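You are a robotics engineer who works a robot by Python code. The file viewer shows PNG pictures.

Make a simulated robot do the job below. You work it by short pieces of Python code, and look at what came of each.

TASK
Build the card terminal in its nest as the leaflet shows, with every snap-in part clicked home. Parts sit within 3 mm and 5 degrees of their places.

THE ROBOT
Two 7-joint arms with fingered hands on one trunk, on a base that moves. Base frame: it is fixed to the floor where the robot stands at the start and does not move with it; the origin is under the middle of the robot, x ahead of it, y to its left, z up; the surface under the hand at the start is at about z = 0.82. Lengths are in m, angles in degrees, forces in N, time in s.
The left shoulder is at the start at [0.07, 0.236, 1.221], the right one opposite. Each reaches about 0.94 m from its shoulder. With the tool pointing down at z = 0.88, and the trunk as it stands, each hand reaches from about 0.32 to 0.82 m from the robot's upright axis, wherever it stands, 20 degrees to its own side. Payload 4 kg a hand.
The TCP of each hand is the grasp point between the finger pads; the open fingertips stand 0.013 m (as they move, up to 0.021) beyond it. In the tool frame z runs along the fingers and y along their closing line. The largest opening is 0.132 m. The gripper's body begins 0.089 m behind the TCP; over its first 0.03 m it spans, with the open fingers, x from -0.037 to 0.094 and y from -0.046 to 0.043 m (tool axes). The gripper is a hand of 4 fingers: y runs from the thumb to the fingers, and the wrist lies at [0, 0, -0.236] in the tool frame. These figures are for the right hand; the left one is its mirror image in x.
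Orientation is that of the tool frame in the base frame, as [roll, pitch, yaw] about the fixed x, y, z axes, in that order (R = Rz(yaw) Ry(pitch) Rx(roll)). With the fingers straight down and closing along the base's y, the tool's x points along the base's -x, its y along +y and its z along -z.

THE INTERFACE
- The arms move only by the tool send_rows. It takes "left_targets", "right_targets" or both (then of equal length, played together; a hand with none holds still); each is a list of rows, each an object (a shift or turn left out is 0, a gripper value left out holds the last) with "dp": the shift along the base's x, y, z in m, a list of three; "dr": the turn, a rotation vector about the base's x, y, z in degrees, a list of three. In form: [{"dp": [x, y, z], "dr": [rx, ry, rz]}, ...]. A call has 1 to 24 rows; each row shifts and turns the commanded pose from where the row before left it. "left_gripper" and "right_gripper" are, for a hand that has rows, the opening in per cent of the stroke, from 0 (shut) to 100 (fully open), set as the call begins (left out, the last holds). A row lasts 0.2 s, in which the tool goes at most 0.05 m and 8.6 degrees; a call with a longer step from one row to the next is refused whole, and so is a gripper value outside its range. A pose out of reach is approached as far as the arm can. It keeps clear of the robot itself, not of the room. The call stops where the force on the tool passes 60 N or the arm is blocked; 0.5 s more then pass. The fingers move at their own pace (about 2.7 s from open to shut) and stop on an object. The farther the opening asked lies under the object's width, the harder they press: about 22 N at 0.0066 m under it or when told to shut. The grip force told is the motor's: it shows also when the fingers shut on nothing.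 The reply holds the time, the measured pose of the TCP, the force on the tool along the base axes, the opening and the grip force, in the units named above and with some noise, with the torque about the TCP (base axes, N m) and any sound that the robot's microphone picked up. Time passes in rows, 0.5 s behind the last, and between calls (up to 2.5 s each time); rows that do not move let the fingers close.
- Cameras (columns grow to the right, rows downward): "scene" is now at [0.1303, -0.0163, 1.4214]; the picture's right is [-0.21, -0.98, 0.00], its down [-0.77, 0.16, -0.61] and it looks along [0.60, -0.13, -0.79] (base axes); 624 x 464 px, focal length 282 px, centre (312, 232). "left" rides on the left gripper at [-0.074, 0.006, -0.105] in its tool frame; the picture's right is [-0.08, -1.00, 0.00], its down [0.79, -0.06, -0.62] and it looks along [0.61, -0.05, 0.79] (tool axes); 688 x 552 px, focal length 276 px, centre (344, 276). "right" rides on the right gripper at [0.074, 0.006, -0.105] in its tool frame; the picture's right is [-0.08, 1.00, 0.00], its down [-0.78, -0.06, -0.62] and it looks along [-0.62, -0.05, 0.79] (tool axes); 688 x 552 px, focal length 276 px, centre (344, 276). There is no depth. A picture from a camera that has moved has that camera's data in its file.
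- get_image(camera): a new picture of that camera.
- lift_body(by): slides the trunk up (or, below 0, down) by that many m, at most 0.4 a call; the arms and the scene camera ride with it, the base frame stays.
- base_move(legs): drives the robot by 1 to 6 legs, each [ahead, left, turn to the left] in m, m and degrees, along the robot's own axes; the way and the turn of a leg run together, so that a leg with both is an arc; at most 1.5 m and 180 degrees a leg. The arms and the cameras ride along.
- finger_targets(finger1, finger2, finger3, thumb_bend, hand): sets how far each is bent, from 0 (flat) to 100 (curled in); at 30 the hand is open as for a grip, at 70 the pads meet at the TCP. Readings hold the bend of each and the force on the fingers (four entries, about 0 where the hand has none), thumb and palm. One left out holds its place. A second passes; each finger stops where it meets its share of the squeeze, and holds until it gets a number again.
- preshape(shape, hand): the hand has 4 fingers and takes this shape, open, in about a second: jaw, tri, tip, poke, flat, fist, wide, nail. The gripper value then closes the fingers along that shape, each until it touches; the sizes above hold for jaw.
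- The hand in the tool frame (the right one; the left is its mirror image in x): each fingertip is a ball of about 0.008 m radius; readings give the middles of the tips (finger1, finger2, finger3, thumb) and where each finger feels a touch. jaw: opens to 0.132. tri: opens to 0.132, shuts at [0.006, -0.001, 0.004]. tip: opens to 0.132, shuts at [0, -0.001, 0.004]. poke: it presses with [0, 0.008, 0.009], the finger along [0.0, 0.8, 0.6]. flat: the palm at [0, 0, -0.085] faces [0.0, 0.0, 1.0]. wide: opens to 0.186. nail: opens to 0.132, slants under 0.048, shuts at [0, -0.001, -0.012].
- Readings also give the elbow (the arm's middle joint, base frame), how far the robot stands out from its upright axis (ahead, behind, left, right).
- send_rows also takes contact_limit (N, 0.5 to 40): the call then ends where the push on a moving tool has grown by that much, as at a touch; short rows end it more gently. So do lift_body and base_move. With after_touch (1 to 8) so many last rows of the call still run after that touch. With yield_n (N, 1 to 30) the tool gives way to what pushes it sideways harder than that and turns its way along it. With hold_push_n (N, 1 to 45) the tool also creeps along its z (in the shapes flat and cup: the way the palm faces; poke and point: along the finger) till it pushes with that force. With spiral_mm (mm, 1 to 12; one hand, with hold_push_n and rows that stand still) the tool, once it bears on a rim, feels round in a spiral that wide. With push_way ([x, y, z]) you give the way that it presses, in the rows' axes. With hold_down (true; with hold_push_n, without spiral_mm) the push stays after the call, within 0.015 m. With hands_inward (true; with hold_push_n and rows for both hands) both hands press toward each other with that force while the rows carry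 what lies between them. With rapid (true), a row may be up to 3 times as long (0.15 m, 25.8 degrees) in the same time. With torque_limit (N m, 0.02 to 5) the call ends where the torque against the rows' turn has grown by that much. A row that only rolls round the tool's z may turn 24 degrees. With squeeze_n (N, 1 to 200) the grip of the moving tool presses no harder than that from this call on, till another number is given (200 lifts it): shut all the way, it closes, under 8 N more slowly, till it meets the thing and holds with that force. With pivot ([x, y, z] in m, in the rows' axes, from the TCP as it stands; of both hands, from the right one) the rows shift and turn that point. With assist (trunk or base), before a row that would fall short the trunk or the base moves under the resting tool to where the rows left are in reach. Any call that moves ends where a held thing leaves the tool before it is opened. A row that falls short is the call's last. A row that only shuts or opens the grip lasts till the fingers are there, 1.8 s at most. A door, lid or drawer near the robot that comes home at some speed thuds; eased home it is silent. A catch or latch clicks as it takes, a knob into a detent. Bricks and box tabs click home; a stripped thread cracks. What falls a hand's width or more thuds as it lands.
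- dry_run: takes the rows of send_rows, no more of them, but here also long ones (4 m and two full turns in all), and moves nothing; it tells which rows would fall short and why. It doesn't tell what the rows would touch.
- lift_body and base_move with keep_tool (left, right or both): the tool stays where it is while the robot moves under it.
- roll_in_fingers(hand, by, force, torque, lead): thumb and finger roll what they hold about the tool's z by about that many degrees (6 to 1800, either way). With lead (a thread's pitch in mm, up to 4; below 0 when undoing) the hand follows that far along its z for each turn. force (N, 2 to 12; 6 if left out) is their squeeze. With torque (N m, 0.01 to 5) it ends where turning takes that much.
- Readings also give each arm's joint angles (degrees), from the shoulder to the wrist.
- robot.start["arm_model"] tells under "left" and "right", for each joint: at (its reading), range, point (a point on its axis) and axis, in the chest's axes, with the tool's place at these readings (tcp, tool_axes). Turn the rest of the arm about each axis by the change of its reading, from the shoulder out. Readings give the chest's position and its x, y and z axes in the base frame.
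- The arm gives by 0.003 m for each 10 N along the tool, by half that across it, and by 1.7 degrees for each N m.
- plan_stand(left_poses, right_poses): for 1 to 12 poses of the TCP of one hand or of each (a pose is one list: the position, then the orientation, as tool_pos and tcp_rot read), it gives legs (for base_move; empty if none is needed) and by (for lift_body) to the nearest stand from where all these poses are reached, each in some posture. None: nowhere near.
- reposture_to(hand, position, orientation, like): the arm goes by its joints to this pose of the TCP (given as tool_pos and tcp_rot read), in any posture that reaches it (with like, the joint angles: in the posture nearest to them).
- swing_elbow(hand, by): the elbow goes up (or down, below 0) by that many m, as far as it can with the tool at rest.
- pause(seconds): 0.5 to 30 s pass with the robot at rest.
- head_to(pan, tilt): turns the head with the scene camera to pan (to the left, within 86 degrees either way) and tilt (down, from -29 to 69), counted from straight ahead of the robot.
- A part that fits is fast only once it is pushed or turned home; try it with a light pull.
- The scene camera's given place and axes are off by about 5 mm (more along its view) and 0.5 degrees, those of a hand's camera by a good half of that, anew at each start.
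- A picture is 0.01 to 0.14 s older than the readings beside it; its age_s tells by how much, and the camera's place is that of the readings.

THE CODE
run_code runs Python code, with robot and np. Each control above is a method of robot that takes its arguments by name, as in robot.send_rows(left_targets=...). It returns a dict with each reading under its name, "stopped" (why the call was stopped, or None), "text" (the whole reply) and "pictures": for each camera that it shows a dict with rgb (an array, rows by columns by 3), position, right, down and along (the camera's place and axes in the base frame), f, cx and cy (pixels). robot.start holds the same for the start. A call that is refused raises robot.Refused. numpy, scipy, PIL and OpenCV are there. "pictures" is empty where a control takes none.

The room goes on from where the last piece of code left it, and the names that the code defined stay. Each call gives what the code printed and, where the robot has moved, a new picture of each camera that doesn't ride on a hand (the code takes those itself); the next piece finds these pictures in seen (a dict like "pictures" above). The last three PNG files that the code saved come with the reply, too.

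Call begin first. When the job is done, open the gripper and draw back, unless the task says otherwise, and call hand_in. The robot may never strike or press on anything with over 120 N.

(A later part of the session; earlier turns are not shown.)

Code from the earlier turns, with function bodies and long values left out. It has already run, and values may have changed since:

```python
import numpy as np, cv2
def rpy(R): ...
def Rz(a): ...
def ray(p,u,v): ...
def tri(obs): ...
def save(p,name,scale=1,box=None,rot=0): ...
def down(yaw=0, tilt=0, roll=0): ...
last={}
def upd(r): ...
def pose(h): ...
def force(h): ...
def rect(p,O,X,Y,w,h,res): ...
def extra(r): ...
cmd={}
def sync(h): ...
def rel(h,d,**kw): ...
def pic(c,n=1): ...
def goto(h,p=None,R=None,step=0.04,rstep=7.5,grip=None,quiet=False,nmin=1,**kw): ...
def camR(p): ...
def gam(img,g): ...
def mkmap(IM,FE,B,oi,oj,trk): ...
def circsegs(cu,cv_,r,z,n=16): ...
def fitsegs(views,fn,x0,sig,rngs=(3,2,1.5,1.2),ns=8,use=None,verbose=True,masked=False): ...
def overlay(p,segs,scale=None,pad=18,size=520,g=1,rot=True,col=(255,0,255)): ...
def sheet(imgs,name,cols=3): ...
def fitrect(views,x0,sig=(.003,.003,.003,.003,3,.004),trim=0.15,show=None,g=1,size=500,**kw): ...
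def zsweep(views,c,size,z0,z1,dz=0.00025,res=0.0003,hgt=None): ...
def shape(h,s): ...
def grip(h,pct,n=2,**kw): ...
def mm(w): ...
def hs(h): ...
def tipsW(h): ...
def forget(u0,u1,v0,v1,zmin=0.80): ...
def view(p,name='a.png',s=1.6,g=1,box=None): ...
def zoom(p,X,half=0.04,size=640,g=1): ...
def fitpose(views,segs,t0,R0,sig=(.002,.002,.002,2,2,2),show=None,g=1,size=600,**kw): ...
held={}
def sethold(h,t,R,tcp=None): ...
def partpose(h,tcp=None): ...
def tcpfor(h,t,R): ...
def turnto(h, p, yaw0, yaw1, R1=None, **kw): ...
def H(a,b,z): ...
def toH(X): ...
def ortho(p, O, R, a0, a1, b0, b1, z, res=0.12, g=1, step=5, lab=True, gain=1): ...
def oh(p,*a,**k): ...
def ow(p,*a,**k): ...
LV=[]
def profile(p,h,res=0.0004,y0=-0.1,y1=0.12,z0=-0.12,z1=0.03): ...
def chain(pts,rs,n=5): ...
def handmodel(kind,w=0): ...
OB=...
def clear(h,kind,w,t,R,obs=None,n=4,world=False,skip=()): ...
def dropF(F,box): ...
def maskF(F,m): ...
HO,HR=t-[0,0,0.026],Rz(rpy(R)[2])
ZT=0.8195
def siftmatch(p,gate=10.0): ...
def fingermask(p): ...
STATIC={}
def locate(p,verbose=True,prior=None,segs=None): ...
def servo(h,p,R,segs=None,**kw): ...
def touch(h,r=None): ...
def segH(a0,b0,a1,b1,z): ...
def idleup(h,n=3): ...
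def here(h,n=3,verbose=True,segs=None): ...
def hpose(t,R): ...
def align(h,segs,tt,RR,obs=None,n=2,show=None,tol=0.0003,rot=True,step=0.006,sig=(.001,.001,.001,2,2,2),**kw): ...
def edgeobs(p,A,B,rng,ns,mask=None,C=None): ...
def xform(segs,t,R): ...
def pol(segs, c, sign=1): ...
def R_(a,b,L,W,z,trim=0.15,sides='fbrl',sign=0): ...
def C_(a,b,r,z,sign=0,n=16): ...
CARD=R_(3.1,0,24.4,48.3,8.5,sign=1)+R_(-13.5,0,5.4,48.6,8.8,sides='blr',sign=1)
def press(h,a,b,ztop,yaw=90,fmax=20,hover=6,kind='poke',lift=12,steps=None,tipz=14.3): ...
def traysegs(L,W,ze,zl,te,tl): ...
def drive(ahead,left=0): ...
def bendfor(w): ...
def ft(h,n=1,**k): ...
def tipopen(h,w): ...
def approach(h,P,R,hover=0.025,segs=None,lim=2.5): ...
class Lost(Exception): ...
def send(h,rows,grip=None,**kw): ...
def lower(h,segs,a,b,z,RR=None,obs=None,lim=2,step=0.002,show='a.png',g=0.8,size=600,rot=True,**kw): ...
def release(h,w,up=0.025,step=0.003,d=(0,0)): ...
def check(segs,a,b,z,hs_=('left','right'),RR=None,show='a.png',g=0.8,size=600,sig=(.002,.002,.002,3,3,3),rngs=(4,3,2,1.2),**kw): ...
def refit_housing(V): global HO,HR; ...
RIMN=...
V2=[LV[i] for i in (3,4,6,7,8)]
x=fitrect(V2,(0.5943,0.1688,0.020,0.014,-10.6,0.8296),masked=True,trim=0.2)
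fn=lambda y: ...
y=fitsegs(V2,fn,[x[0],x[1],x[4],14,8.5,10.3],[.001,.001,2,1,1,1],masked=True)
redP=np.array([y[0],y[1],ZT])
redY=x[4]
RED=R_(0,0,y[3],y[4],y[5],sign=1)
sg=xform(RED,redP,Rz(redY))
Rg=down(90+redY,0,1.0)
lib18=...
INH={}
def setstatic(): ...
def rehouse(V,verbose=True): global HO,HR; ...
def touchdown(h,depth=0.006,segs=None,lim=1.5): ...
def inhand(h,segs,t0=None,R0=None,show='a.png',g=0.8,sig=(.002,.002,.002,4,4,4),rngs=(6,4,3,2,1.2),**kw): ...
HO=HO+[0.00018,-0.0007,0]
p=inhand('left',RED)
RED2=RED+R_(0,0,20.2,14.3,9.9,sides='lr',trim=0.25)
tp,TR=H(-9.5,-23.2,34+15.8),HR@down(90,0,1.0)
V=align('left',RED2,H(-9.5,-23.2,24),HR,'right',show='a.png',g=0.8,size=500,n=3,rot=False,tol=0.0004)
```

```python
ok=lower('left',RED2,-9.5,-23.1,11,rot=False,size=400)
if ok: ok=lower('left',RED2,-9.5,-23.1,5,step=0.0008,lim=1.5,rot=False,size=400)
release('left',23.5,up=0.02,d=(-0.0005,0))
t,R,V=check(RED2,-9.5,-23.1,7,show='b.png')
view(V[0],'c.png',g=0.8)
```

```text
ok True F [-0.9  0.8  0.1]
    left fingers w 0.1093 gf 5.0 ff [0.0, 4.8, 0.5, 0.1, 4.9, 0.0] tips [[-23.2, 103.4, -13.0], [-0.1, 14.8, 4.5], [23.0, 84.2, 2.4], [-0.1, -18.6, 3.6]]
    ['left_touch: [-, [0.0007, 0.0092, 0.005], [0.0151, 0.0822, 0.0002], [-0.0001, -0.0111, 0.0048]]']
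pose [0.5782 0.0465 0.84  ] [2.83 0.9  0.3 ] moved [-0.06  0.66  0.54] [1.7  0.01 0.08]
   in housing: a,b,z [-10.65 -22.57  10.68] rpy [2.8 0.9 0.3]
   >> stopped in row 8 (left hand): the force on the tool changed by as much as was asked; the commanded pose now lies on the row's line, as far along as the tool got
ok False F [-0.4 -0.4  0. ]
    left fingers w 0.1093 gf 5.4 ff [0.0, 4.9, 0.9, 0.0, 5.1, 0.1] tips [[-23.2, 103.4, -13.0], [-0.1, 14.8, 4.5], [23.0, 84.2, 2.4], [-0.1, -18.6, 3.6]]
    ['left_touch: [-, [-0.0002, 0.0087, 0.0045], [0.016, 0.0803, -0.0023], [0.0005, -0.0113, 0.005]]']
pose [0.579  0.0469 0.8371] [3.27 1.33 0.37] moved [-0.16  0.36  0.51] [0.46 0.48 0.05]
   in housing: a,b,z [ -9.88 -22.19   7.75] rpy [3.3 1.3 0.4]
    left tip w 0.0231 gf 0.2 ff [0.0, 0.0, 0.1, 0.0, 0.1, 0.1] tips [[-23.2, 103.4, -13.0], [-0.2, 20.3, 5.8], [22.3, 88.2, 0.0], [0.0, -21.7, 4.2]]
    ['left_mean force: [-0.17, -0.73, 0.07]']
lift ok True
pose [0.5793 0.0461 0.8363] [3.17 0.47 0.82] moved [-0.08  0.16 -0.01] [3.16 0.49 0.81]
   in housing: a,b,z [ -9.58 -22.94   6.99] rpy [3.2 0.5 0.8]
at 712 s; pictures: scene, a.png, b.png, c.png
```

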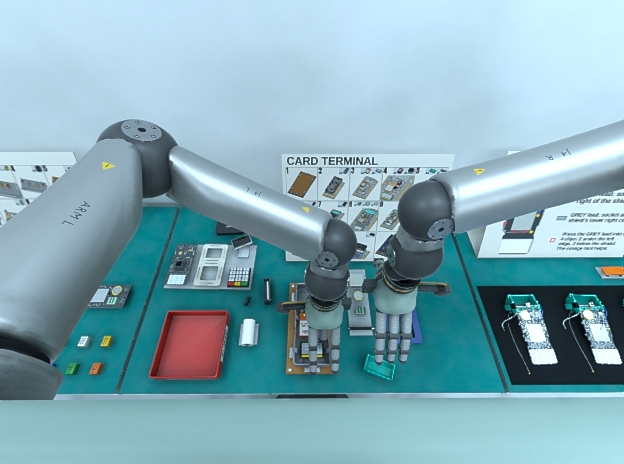

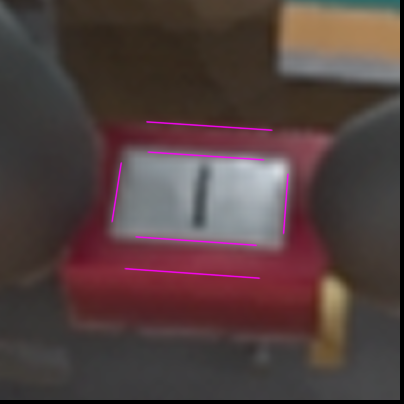

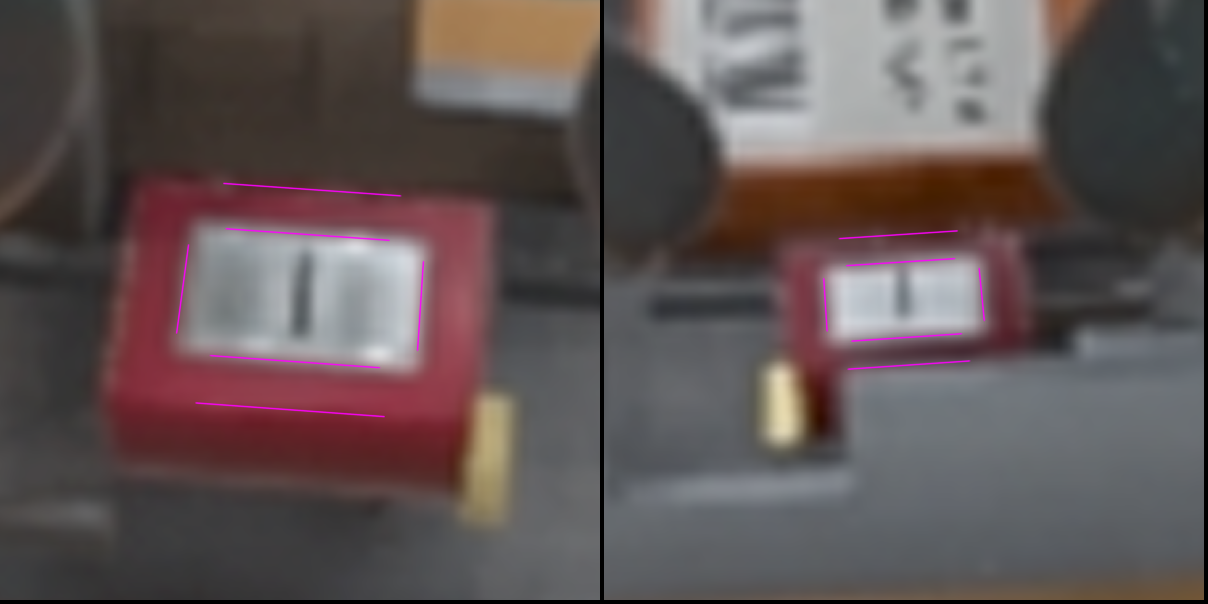

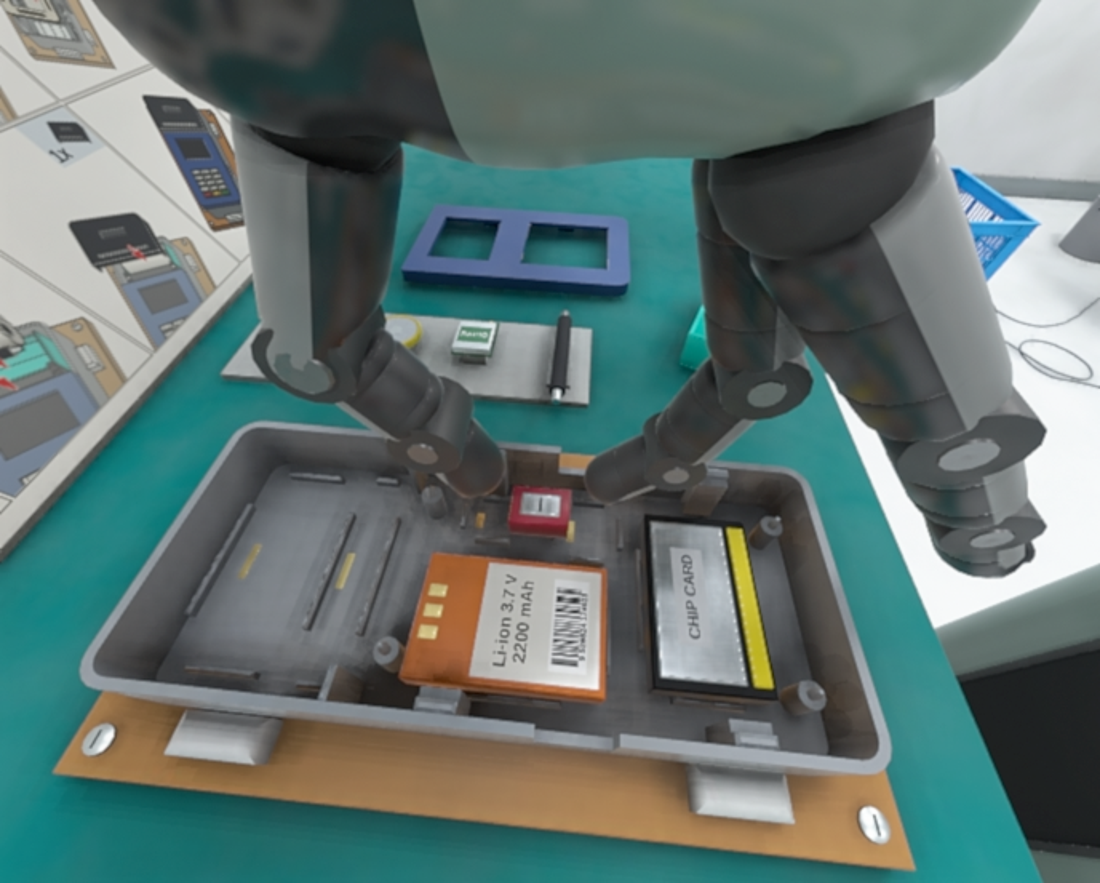

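```python
hs('left'); print(last['left_bend'])
rel('left',[0,0,0.02],step=0.01,quiet=True); hs('left')
for i in range(5):
    ft('left',finger1=0,finger3=0,thumb_bend=0)
    if last['left_bend'][3]<3: break
```

```text
left tip w 0.0231 gf 0.0 ff [0.1, 0.0, 0.0, 0.0, 0.0, 0.0] tips [[-23.0, 102.1, -12.0], [-0.2, 20.3, 5.8], [23.0, 101.1, -10.0], [0.0, -21.7, 4.2]]
[1.0, 63.0, 2.0, 63.0]
    left tip w 0.0231 gf 0.0 ff [0.0, 0.1, 0.0, 0.0, 0.1, 0.0] tips [[-23.0, 102.1, -12.0], [-0.2, 20.3, 5.8], [23.0, 101.1, -10.0], [0.0, -21.7, 4.2]]
   bend [0.0, 63.0, 6.0, 57.0]
    left fingers w 0.1288 gf 0.1 ff [0.0, 0.0, 0.0, 0.0, 0.0, 0.1] tips [[-23.4, 103.4, -13.1], [-0.2, 20.3, 5.8], [23.3, 96.7, -6.9], [0.3, -37.3, 6.2]]
   bend [0.0, 63.0, 6.0, 48.0]
    left fingers w 0.1474 gf 0.1 ff [0.0, 0.0, 0.0, 0.1, 0.0, 0.0] tips [[-23.4, 103.4, -13.1], [-0.2, 20.3, 5.8], [22.6, 96.1, -6.9], [0.3, -55.8, 4.4]]
   bend [0.0, 63.0, 7.0, 37.0]
    left fingers w 0.1624 gf 0.1 ff [0.0, 0.0, 0.0, 0.0, 0.0, 0.0] tips [[-23.4, 103.4, -13.1], [-0.2, 20.3, 5.8], [22.3, 97.2, -6.7], [-0.2, -71.5, 1.6]]
   bend [0.0, 63.0, 2.0, 33.0]
    left fingers w 0.1753 gf 0.0 ff [0.1, 0.0, 0.0, 0.0, 0.0, 0.1] tips [[-23.4, 103.4, -13.1], [-0.2, 20.3, 5.8], [22.9, 101.5, -11.5], [-0.6, -85.2, -1.0]]
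   bend [0.0, 63.0, 2.0, 30.0]
    left fingers w 0.1832 gf 0.1 ff [0.1, 0.1, 0.0, 0.0, 0.1, 0.1] tips [[-23.4, 103.4, -13.1], [-0.2, 20.3, 5.8], [22.9, 101.5, -11.5], [0.4, -93.0, -6.9]]
at 719 s; pictures: scene
```

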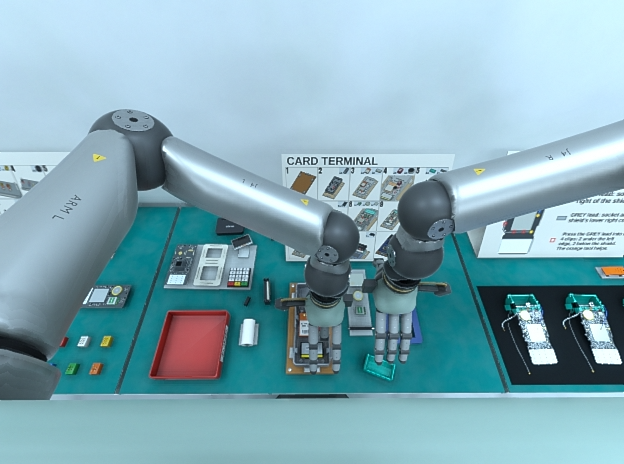

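```python
def idleup(h,n=8,**k):
    for i in range(n):
        r=upd(robot.finger_targets(finger1=0,finger3=0,hand=h,**k)); extra(r)
        T=np.array(last[h+'_fingertips'])
        if max(T[0,2],T[2,2])<-0.0105 and (not k or T[3,2]<-0.013): break
    print('   idle z',T[[0,2],2],'calls',i+1)
idleup('left',thumb_bend=0); hs('left')
def f2go(h,a,b,z,R,**kw):
    f=np.array(last[h+'_fingertips'][1]); return goto(h,H(a,b,z)-R@f,R,**kw)
Rp=HR@down(90)
here('left',2,False)
f2go('left',-31,-23,36,Rp,quiet=True,step=0.008); here('left',2,False)
r=f2go('left',-31,-23,18.3,Rp,step=0.003,contact_limit=2); p=here('left'); print(toH(tipsW('left')).round(1))
view(p,'a.png',g=0.8)
```

```text
idle z [-0.0131 -0.0115] calls 8
    left fingers w 0.1879 gf 0.2 ff [0.0, 0.1, 0.1, 0.1, 0.0, 0.1] tips [[-23.4, 103.4, -13.1], [-0.2, 20.3, 5.8], [22.9, 101.5, -11.5], [-0.5, -97.9, -10.5]]
left t=732.2 pos [0.5781 0.0455 0.8537] rot [-0.1  0.1 89.8] F [-0.5 -0.6  0.2] w 0.1884 gf 0.0 stop None
left loc: pts 60/68 edges 60 corr [ 0.2 -0.1  0.2] sd [0.09 0.05 0.08] tcp [0.5781 0.046  0.8533] [-0.1   0.11 89.85]
[[-114.1    0.6   36.9]
 [ -31.   -22.9   18.2]
 [-112.3  -45.7   35.4]
 [  88.6  -23.2   36.1]]
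at 733 s; pictures: scene, a.png
```

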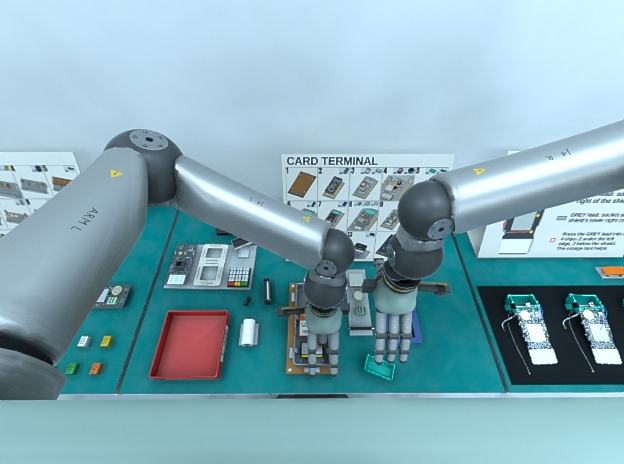

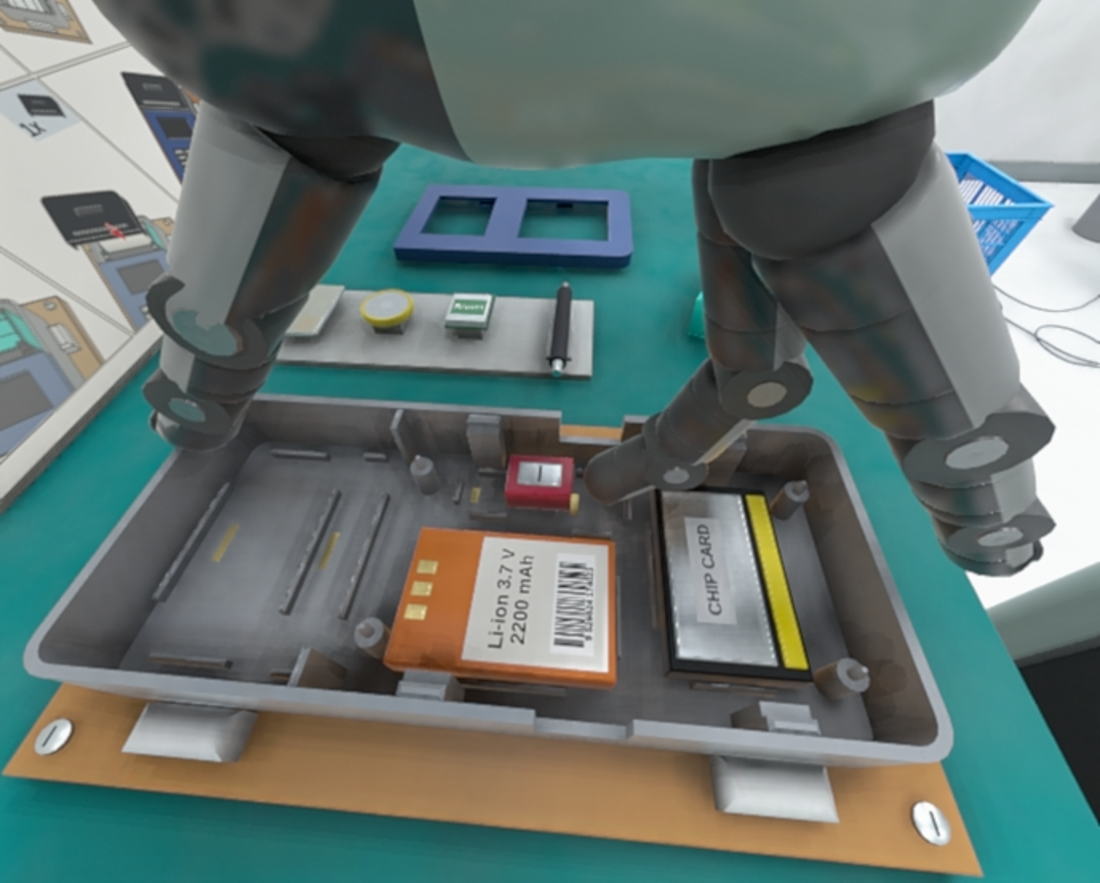

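```python
ims=[]
for a in (-20,-14.5,-11.0):
    r=f2go('left',a,-23.1,18.7,Rp,step=0.0012,contact_limit=1.5,quiet=True); p=here('left',3,False); print(r['ok'],toH(tipsW('left')[1]).round(1),last['left_finger forces'])
    ims.append(zoom(p,H(0,-23,10),0.028,520,0.8))
    if not r['ok']: break
sheet(ims,'a.png')
```

```text
True [-19.8 -22.4  18.9] [0.0, 0.0, 0.1, 0.0, 0.0, 0.1]
True [-14.2 -23.3  19.3] [0.1, 0.0, 0.0, 0.0, 0.0, 0.1]
True [-11.4 -22.8  18.7] [0.1, 0.0, 0.0, 0.0, 0.0, 0.0]
at 739 s; pictures: scene, a.png
```

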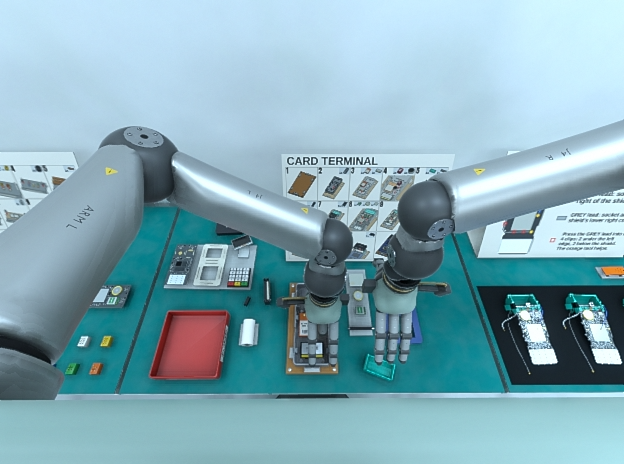

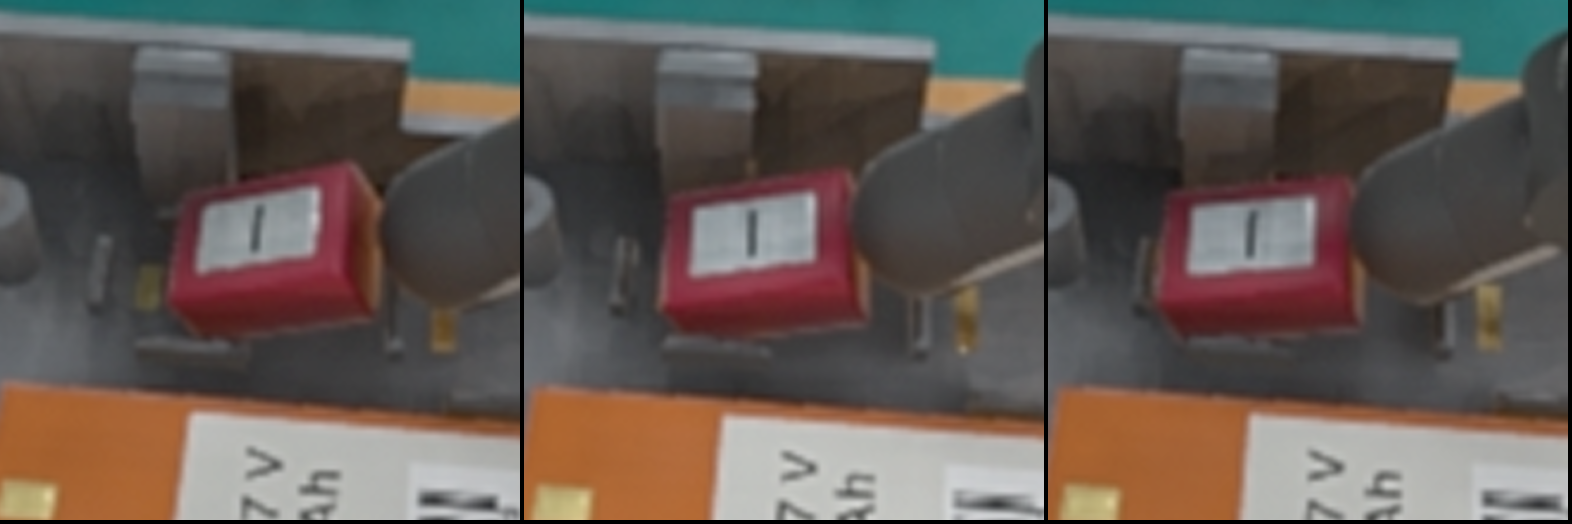

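```python
ims=[]
for a in (-10.0,-8.8):
    r=f2go('left',a,-23.1,18.7,Rp,step=0.0006,contact_limit=1.2,quiet=True); p=here('left',3,False); print(r['ok'],toH(tipsW('left')[1]).round(1),last['left_finger forces'])
    ims.append(zoom(p,H(0,-23,10),0.028,520,0.8))
    if not r['ok']: break
rel('left',[-0.003,0,0.012],step=0.003,quiet=True)
t,R,V=check(RED2,6.3,-23.2,3,show='b.png',hs_=('left',))
sheet(ims,'a.png')
```

```text
True [ -9.9 -23.6  18.6] [0.0, 0.0, 0.1, 0.0, 0.0, 0.0]
True [ -8.2 -23.1  18.8] [0.0, 0.1, 0.0, 0.0, 0.0, 0.0]
pose [0.5954 0.0468 0.8326] [ 1.59 -0.23  0.25] moved [0.21 0.94 0.25] [ 1.59 -0.23  0.27]
   in housing: a,b,z [  6.51 -22.26   3.25] rpy [ 1.6 -0.2  0.3]
at 744 s; pictures: scene, b.png, a.png
```

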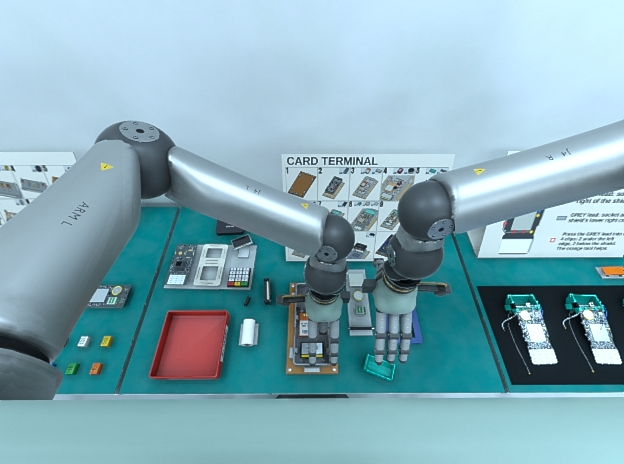

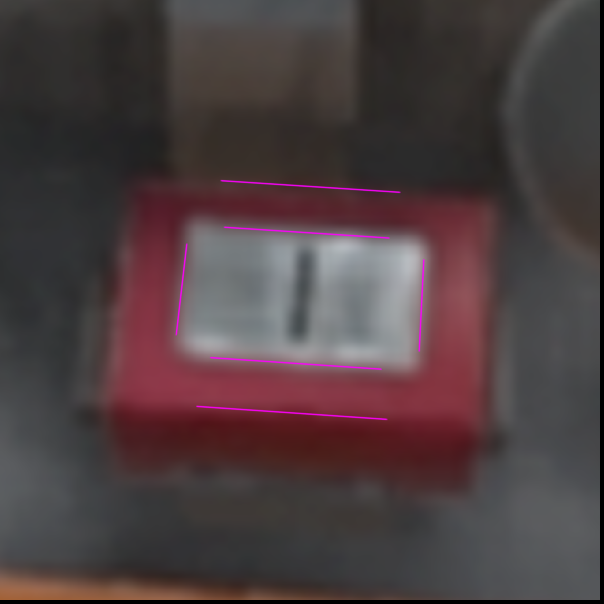

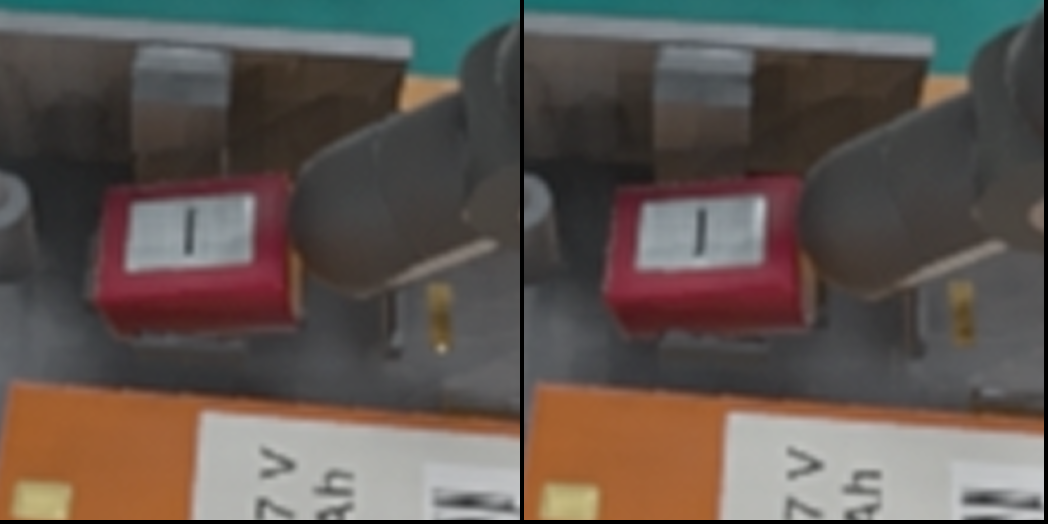

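```python
def pushdown(h,steps=(3,5,8),lift=10,depth=7):
    r=rel(h,[0,0,-depth/1000],step=0.0008,contact_limit=1.5,quiet=True); touch(h,r); print('stopped',not r['ok'],'tcp',toH(pose(h)[0]).round(1))
    clicked='heard' in r['text']
    for F in ([] if clicked else steps):
        r=send(h,[{'dp':[0,0,0]}]*6,hold_push_n=F,push_way=[0,0,-1]); sync(h)
        print('F',F,'tcp',toH(pose(h)[0]).round(1),'force',force(h).round(1),'ff',last[h+'_finger forces']); touch(h,r)
        if 'heard' in r['text']: clicked=True; break
    if lift: rel(h,[0,0,lift/1000],step=0.004,quiet=True)
    print('clicked',clicked); return clicked
send('left',[{'dp':[0,0,0]}],squeeze_n=20)
f2go('left',7.0,-22.8,13+10+4,Rp,quiet=True,step=0.004,contact_limit=2); here('left',2,False); print(toH(tipsW('left')[1]).round(1))
pushdown('left')
here('left',2,False); rel('left',[-0.015,0,0.005],quiet=True)
t,R,V=check(RED2,6.3,-23.2,3,show='b.png',hs_=('left',),size=400)
```

```text
[  7.3 -22.6  26.7]
   >> stopped in row 8 (left hand): the force on the tool changed by as much as was asked; the commanded pose now lies on the row's line, as far along as the tool got
    ['left_touch: [-, [0.0003, 0.0194, 0.0148], -, -]']
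stopped True tcp [ 25.8 -23.1  28.5]
   >> heard: snap
F 3 tcp [ 25.3 -23.2  28.2] force [-0.4 -0.6  3.3] ff [0.1, 2.5, 0.1, 0.1, 0.1, 0.0]
    ['left_mean force: [-0.13, -0.32, 2.11]', 'left_touch: [-, [0.0004, 0.0176, 0.0142], -, -]']
clicked True
pose [0.5961 0.0454 0.8309] [ 0.64 -2.03  0.95] moved [ 0.97 -0.49 -1.39] [ 0.66 -2.02  0.97]
   in housing: a,b,z [  7.27 -23.69   1.61] rpy [ 0.6 -2.   1. ]
at 752 s; pictures: scene, b.png
```

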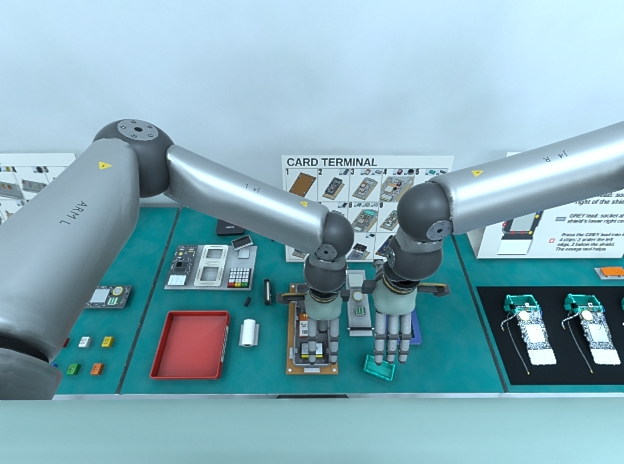

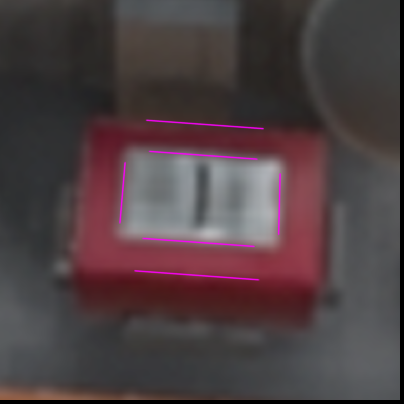

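```python
OB['red']=(-3.8,16.4,-30.3,-16.1,3,13)
rel('left',[0,0,0.05],step=0.015,quiet=True); goto('left',[0.6,0.22,0.97],down(90),quiet=True); shape('left','jaw'); shape('left','wide')
SV=[]
for p_,R_0 in [([0.62,-0.28,0.95],down(45)),([0.68,-0.33,0.93],down(0)),([0.72,-0.38,0.91],down(0)),([0.73,-0.30,0.90],down(0,10)),([0.72,-0.345,0.89],down(0,0))]:
    goto('right',p_,R_0,quiet=True); SV.append(here('right',5))
view(SV[2],'a.png',g=0.9); view(SV[1],'b.png',g=0.9)
sheet([ow(p,840,910,-345,-280,827,res=0.15,g=0.9) for p in SV[1:]],'c.png',4)
```

```text
right loc: pts 271/319 edges 0 corr [0.7 0.4 1.3] sd [0.16 0.15 0.16] tcp [ 0.6206 -0.2806  0.9505] [-0.02  0.07 44.99]
right loc: pts 111/131 edges 0 corr [0.6 1.1 0.2] sd [0.14 0.13 0.14] tcp [ 0.68   -0.3304  0.9297] [-0.   0.1 -0. ]
right loc: pts 30/41 edges 0 corr [0.8 0.3 0. ] sd [0.14 0.16 0.19] tcp [ 0.7201 -0.3791  0.91  ] [0.  0.1 0. ]
right loc: pts 121/149 edges 0 corr [ 0.6  0.5 -0.7] sd [0.2  0.1  0.13] tcp [ 0.7305 -0.3007  0.8995] [ -0.01 -10.    -0.1 ]
right loc: pts 22/27 edges 0 corr [-0.  -0.3 -0.4] sd [0.12 0.14 0.14] tcp [ 0.7191 -0.3435  0.8908] [ 0.11  0.   -0.21]
at 766 s; pictures: scene, a.png, b.png, c.png
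```

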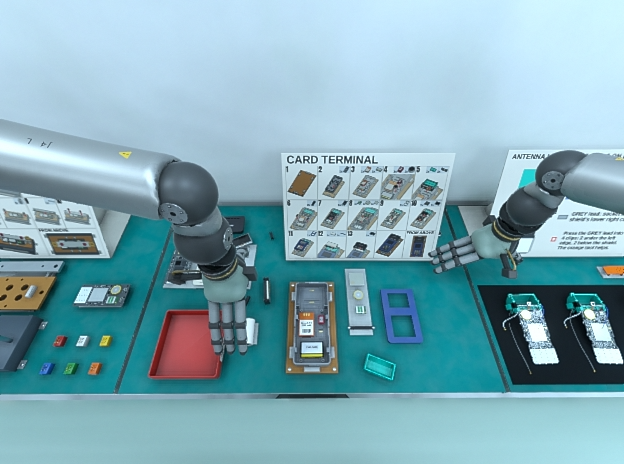

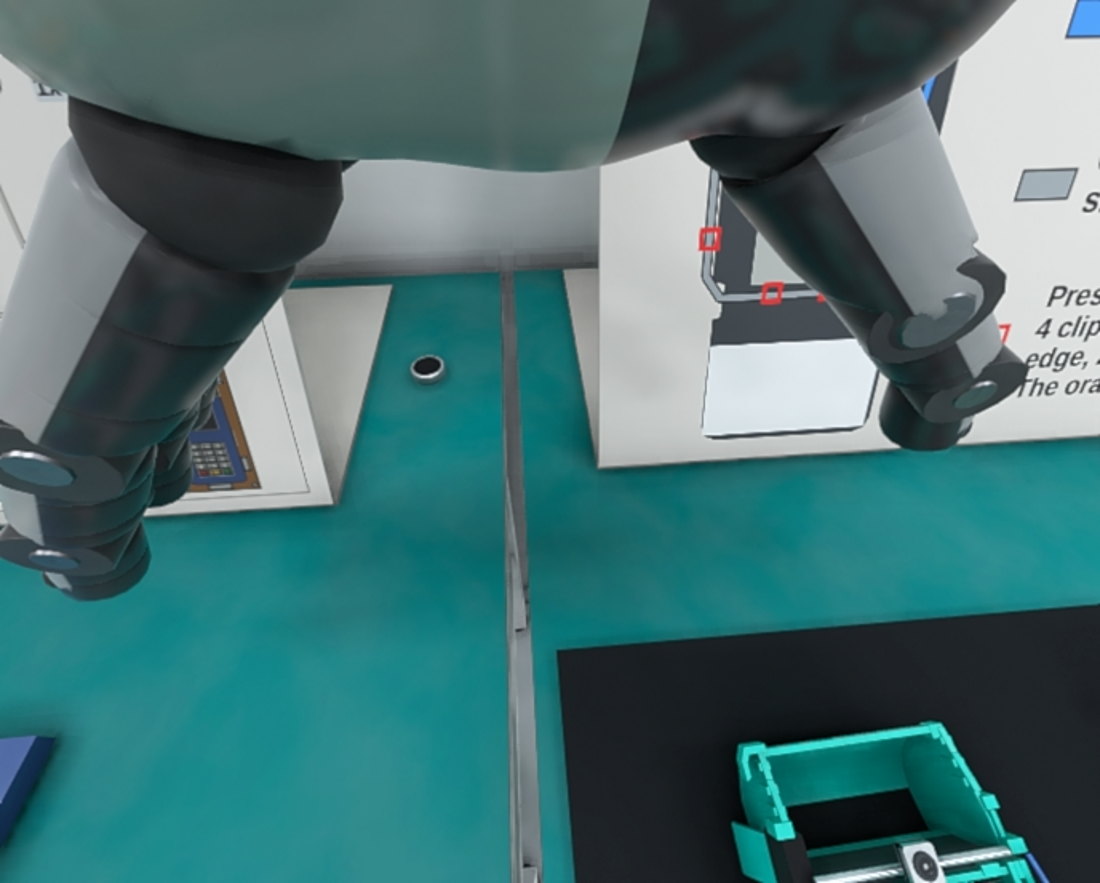

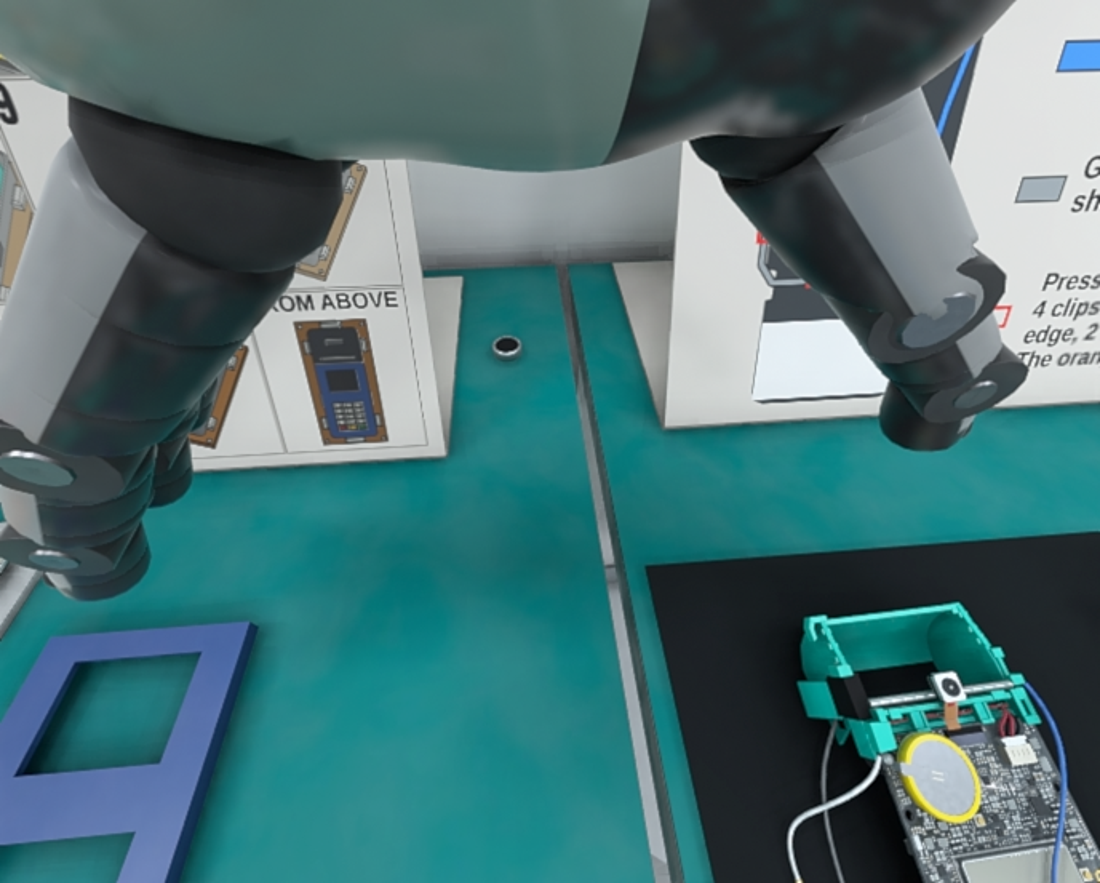

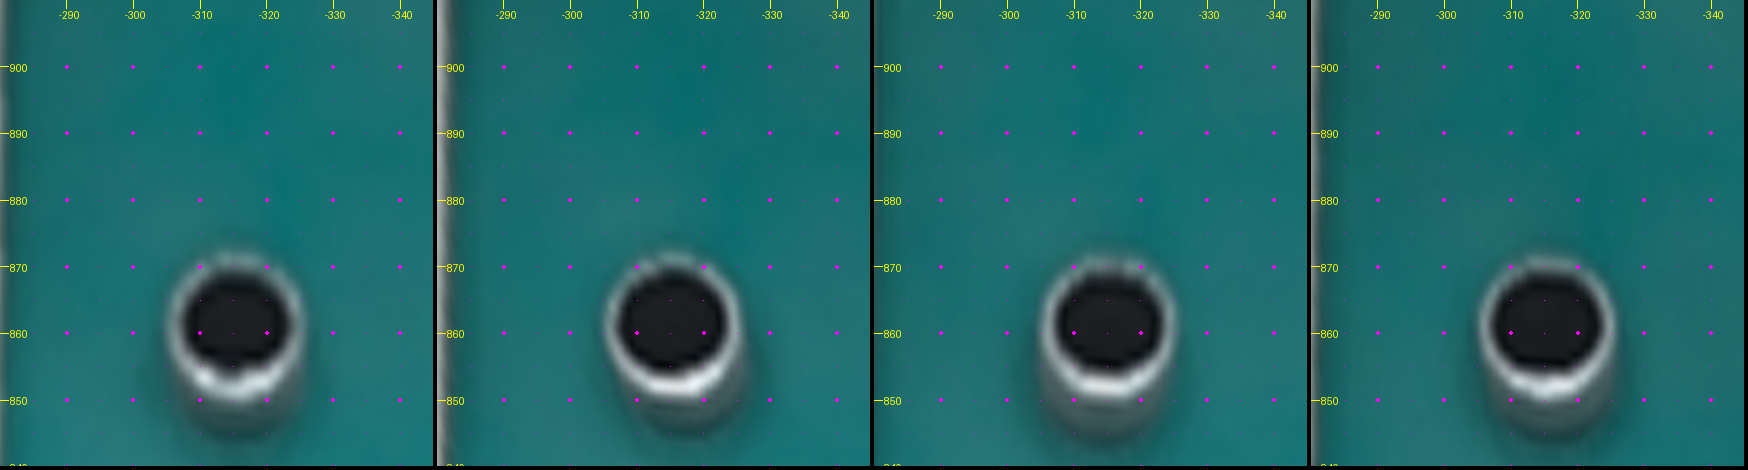

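```python
def un(u,v,s): return 688-u/s,552-v/s
def vline(p,pts,s=1.6): return [ray(p,*un(u,v,s)) for u,v in pts]
print('nb corner',tri([(SV[2],*un(598,466,1.6)),(SV[1],*un(665,427,1.6))]))
print('my corner',tri([(SV[2],*un(335,504,1.6)),(SV[1],*un(447,457,1.6))]))
for p,(u,v) in((SV[1],(684,142)),(SV[1],(674,290)),(SV[1],(407,162))):
    d=ray(p,*un(u,v,1.6)); o=p['position']; vv=-0.2766 if u<500 else -0.405; print(o+d*(vv-o[1])/d[1])
S=pic('scene',3); save(S,'b.png',4,box=(400,130,560,290))
SPK=C_(0,0,8.0,7.5,sign=-1)
fn=lambda x:xform(C_(0,0,x[2],x[3],sign=-1),np.array([x[0],x[1],ZT]),np.eye(3))
x=fitsegs(SV[1:],fn,[0.8615,-0.3152,8,7.5],[.001,.001,1,1.5],ns=2,masked=True); spkP=np.array([x[0],x[1],ZT]); SPK=C_(0,0,x[2],x[3],sign=-1)
goto('right',[0.62,-0.25,0.93],down(0),quiet=True); goto('right',[0.60,-0.12,0.92],down(0),quiet=True)
tipopen('right',28); ft('right',finger1=0,finger3=0)
goto('left',[0.60,0.10,1.02],down(90,-50),quiet=True)
p=here('right'); q=here('left')
t,R=cmd['right']; res=0.0004
im=gam(rect(q,t+R@np.array([-0.08,0,-0.30]),R[:,0],R[:,2],0.2,0.33,res),0.7)
for x_ in np.arange(-0.08,0.12,0.01):
    for z in np.arange(-0.30,0.03,0.01):
        cv2.circle(im,(int((x_+0.08)/res),int((z+0.30)/res)),3 if abs(x_)<1e-6 and abs((z*10+0.001)%1)<0.01 else 1,(255,0,255),-1)
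save(im,'a.png',1.3)
```

```text
nb corner (array([ 0.7783, -0.4103,  0.826 ]), [array([-0.2921, -0.4951]), array([0.2537, 0.4132])])
my corner (array([ 0.7685, -0.2774,  0.8225]), [array([-0.1775, -0.391 ]), array([0.1433, 0.3296])])
[ 0.8348 -0.405   0.9601]
[ 0.8038 -0.405   0.9044]
[ 0.85   -0.2766  0.9501]
fit [ 0.86166 -0.31534  8.13692  7.25213] sd [0.00032 0.00006 0.04081 0.26027] med|r| 0.11 n=128
   bend [0.0, 62.0, 1.0, 61.0]
    right fingers w 0.1153 gf 0.2 ff [0.1, 0.0, 0.1, 0.1, 0.1, 0.1] tips [[22.6, 103.9, -12.9], [-0.5, 21.7, 5.7], [-23.0, 102.8, -11.7], [-0.2, -23.6, 2.9]]
right loc: pts 235/293 edges 30 corr [ 0.7 -0.2 -0.3] sd [0.12 0.12 0.13] tcp [ 0.6015 -0.1204  0.9193] [-0.11 -0.15  0.35]
left loc: pts 312/361 edges 31 corr [1.  0.2 0.3] sd [0.18 0.15 0.14] tcp [0.5996 0.1025 1.0202] [ 0.37 50.17 90.32]
at 780 s; pictures: scene, b.png, a.png
```

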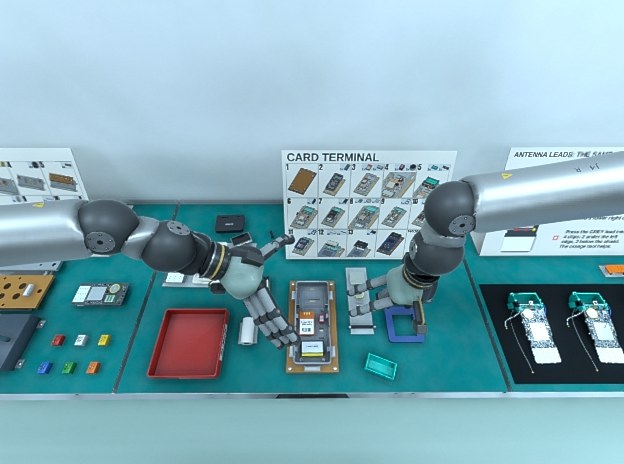

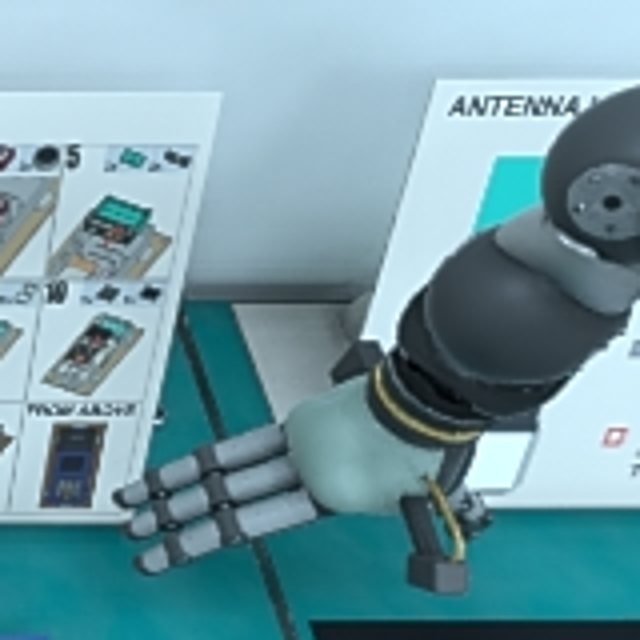

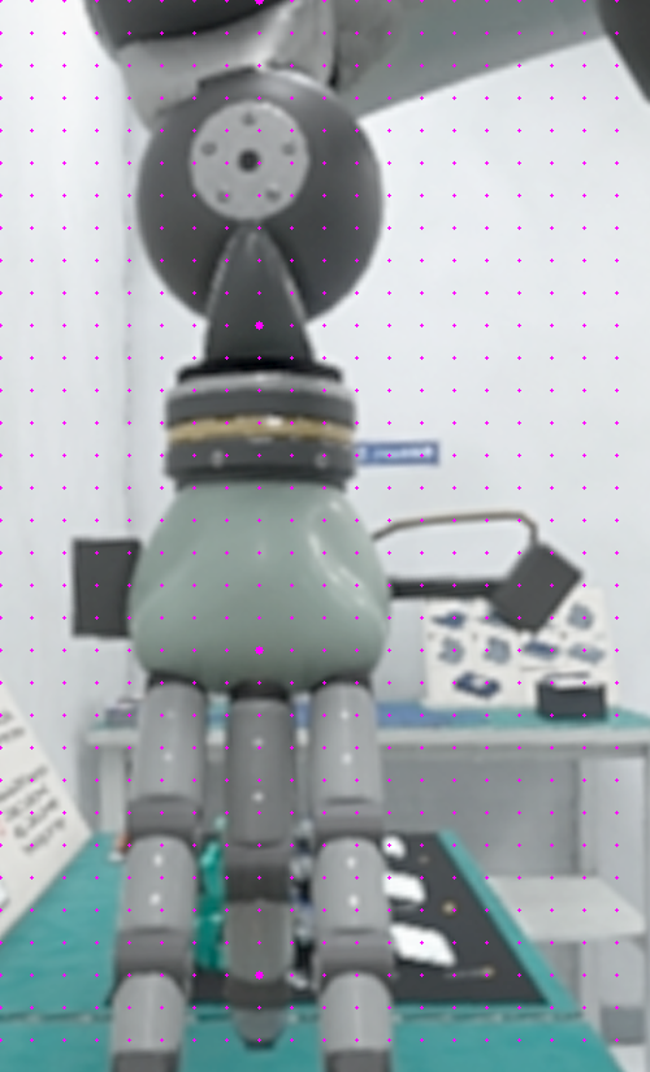

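```python
lib19 = r'''
def bodymodel(h,kind,w):
    M=handmodel(kind,w); S=[v for k,v in M.items() if k not in('palm','cam')]; sx=1 if h=='right' else -1; X=[]
    for x in(-13,0,13):
        for y in(-19,0,17):
            for z in(-113,-128):
                if abs(x)+abs(y)<33: X.append([x,y,z,26 if z>-120 else 24])
    for z,r in((-150,30),(-170,30),(-190,22),(-210,22),(-238,39)): X.append([0,0,z,r])
    for x in(-53,-44):
        for z in(-108,-119,-130):
            for y in(-6,6): X.append([sx*x,y,z,5])
    for x in(45,55,65): X.append([sx*x,6,-119,6]); X.append([sx*x,6,-139,3])
    X.append([sx*78,6,-140,4])
    for x,z in((78,-115),(83,-110),(93,-122),(87,-128)):
        for y in(-2,14): X.append([sx*x,y,z,6])
    return np.vstack(S+[np.array(X,float)])
def leafdist(P,solid=True):
    out=[]
    for v0,v1,u0,sl in((-277.4,143,766,0.612),(-900,-410,776,0.55)):
        n=np.array([-1,sl])/np.hypot(1,sl); d=(P[:,0]-u0)*n[0]+(P[:,2]-824)*n[1]
        if not solid: d=np.abs(d+2)-2
        dv=np.maximum(v0-P[:,1],P[:,1]-v1); dz=P[:,2]-1088
        q=np.stack([d,dv,dz],1); out.append(np.linalg.norm(np.maximum(q,0),axis=1)+np.minimum(q.max(1),0))
    out.append(972-P[:,0])
    return np.min(out,0)
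def leafclear(S,t,R,solid=True,arg=False):
    d=leafdist(np.array(t)*1000+S[:,:3]@R.T,solid)-S[:,3]
    return (d.min(),S[d.argmin()].round()) if arg else d.min()
'''
open('lib19.py','w').write(lib19); exec(lib19)
goto('left',[0.6,0.22,0.97],down(90),quiet=True)
for h in('right','left'):
  for kind in('tip','jaw'):
    S=bodymodel(h,kind,27)
    for solid in(True,False):
        res=[]
        for yaw in range(0,271,5):
            for tilt in range(-30,31,3):
                for roll in(-2,1,4):
                    R=down(yaw,tilt,roll); t=spkP+np.array([0,0,0.0105])-R@[0,0,0.0045]
                    res.append((leafclear(S,t,R,solid),yaw,tilt,roll))
        res.sort(reverse=True); print(h,kind,solid,[(round(r[0],1),)+r[1:] for r in res[:4]])
```

```text
right tip True [(np.float64(4.6), 235, -24, -2), (np.float64(4.3), 240, -27, 4), (np.float64(4.1), 235, -27, 1), (np.float64(3.1), 240, -24, -2)]
right tip False [(np.float64(13.2), 140, 12, -2), (np.float64(11.3), 145, 9, -2), (np.float64(11.0), 0, -12, 4), (np.float64(10.7), 230, -21, -2)]
right jaw True [(np.float64(8.7), 230, -27, 1), (np.float64(8.6), 230, -30, 4), (np.float64(7.4), 225, -27, -2), (np.float64(7.1), 230, -24, -2)]
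right jaw False [(np.float64(13.6), 245, -12, -2), (np.float64(13.2), 140, 12, -2), (np.float64(13.1), 240, -15, -2), (np.float64(13.0), 240, -12, -2)]
left tip True [(np.float64(9.0), 120, 9, -2), (np.float64(8.6), 120, 12, -2), (np.float64(6.8), 240, -21, 4), (np.float64(6.7), 240, -18, 4)]
left tip False [(np.float64(14.9), 140, 12, -2), (np.float64(14.1), 140, 15, 1), (np.float64(13.8), 145, 12, 4), (np.float64(13.5), 140, 12, 1)]
left jaw True [(np.float64(10.3), 235, -24, 4), (np.float64(10.1), 235, -21, 1), (np.float64(9.7), 235, -27, 4), (np.float64(9.0), 120, 9, -2)]
left jaw False [(np.float64(18.3), 140, 12, -2), (np.float64(18.1), 155, 15, -2), (np.float64(17.2), 145, 15, 1), (np.float64(17.1), 145, 12, -2)]
at 782 s; pictures: scene
```

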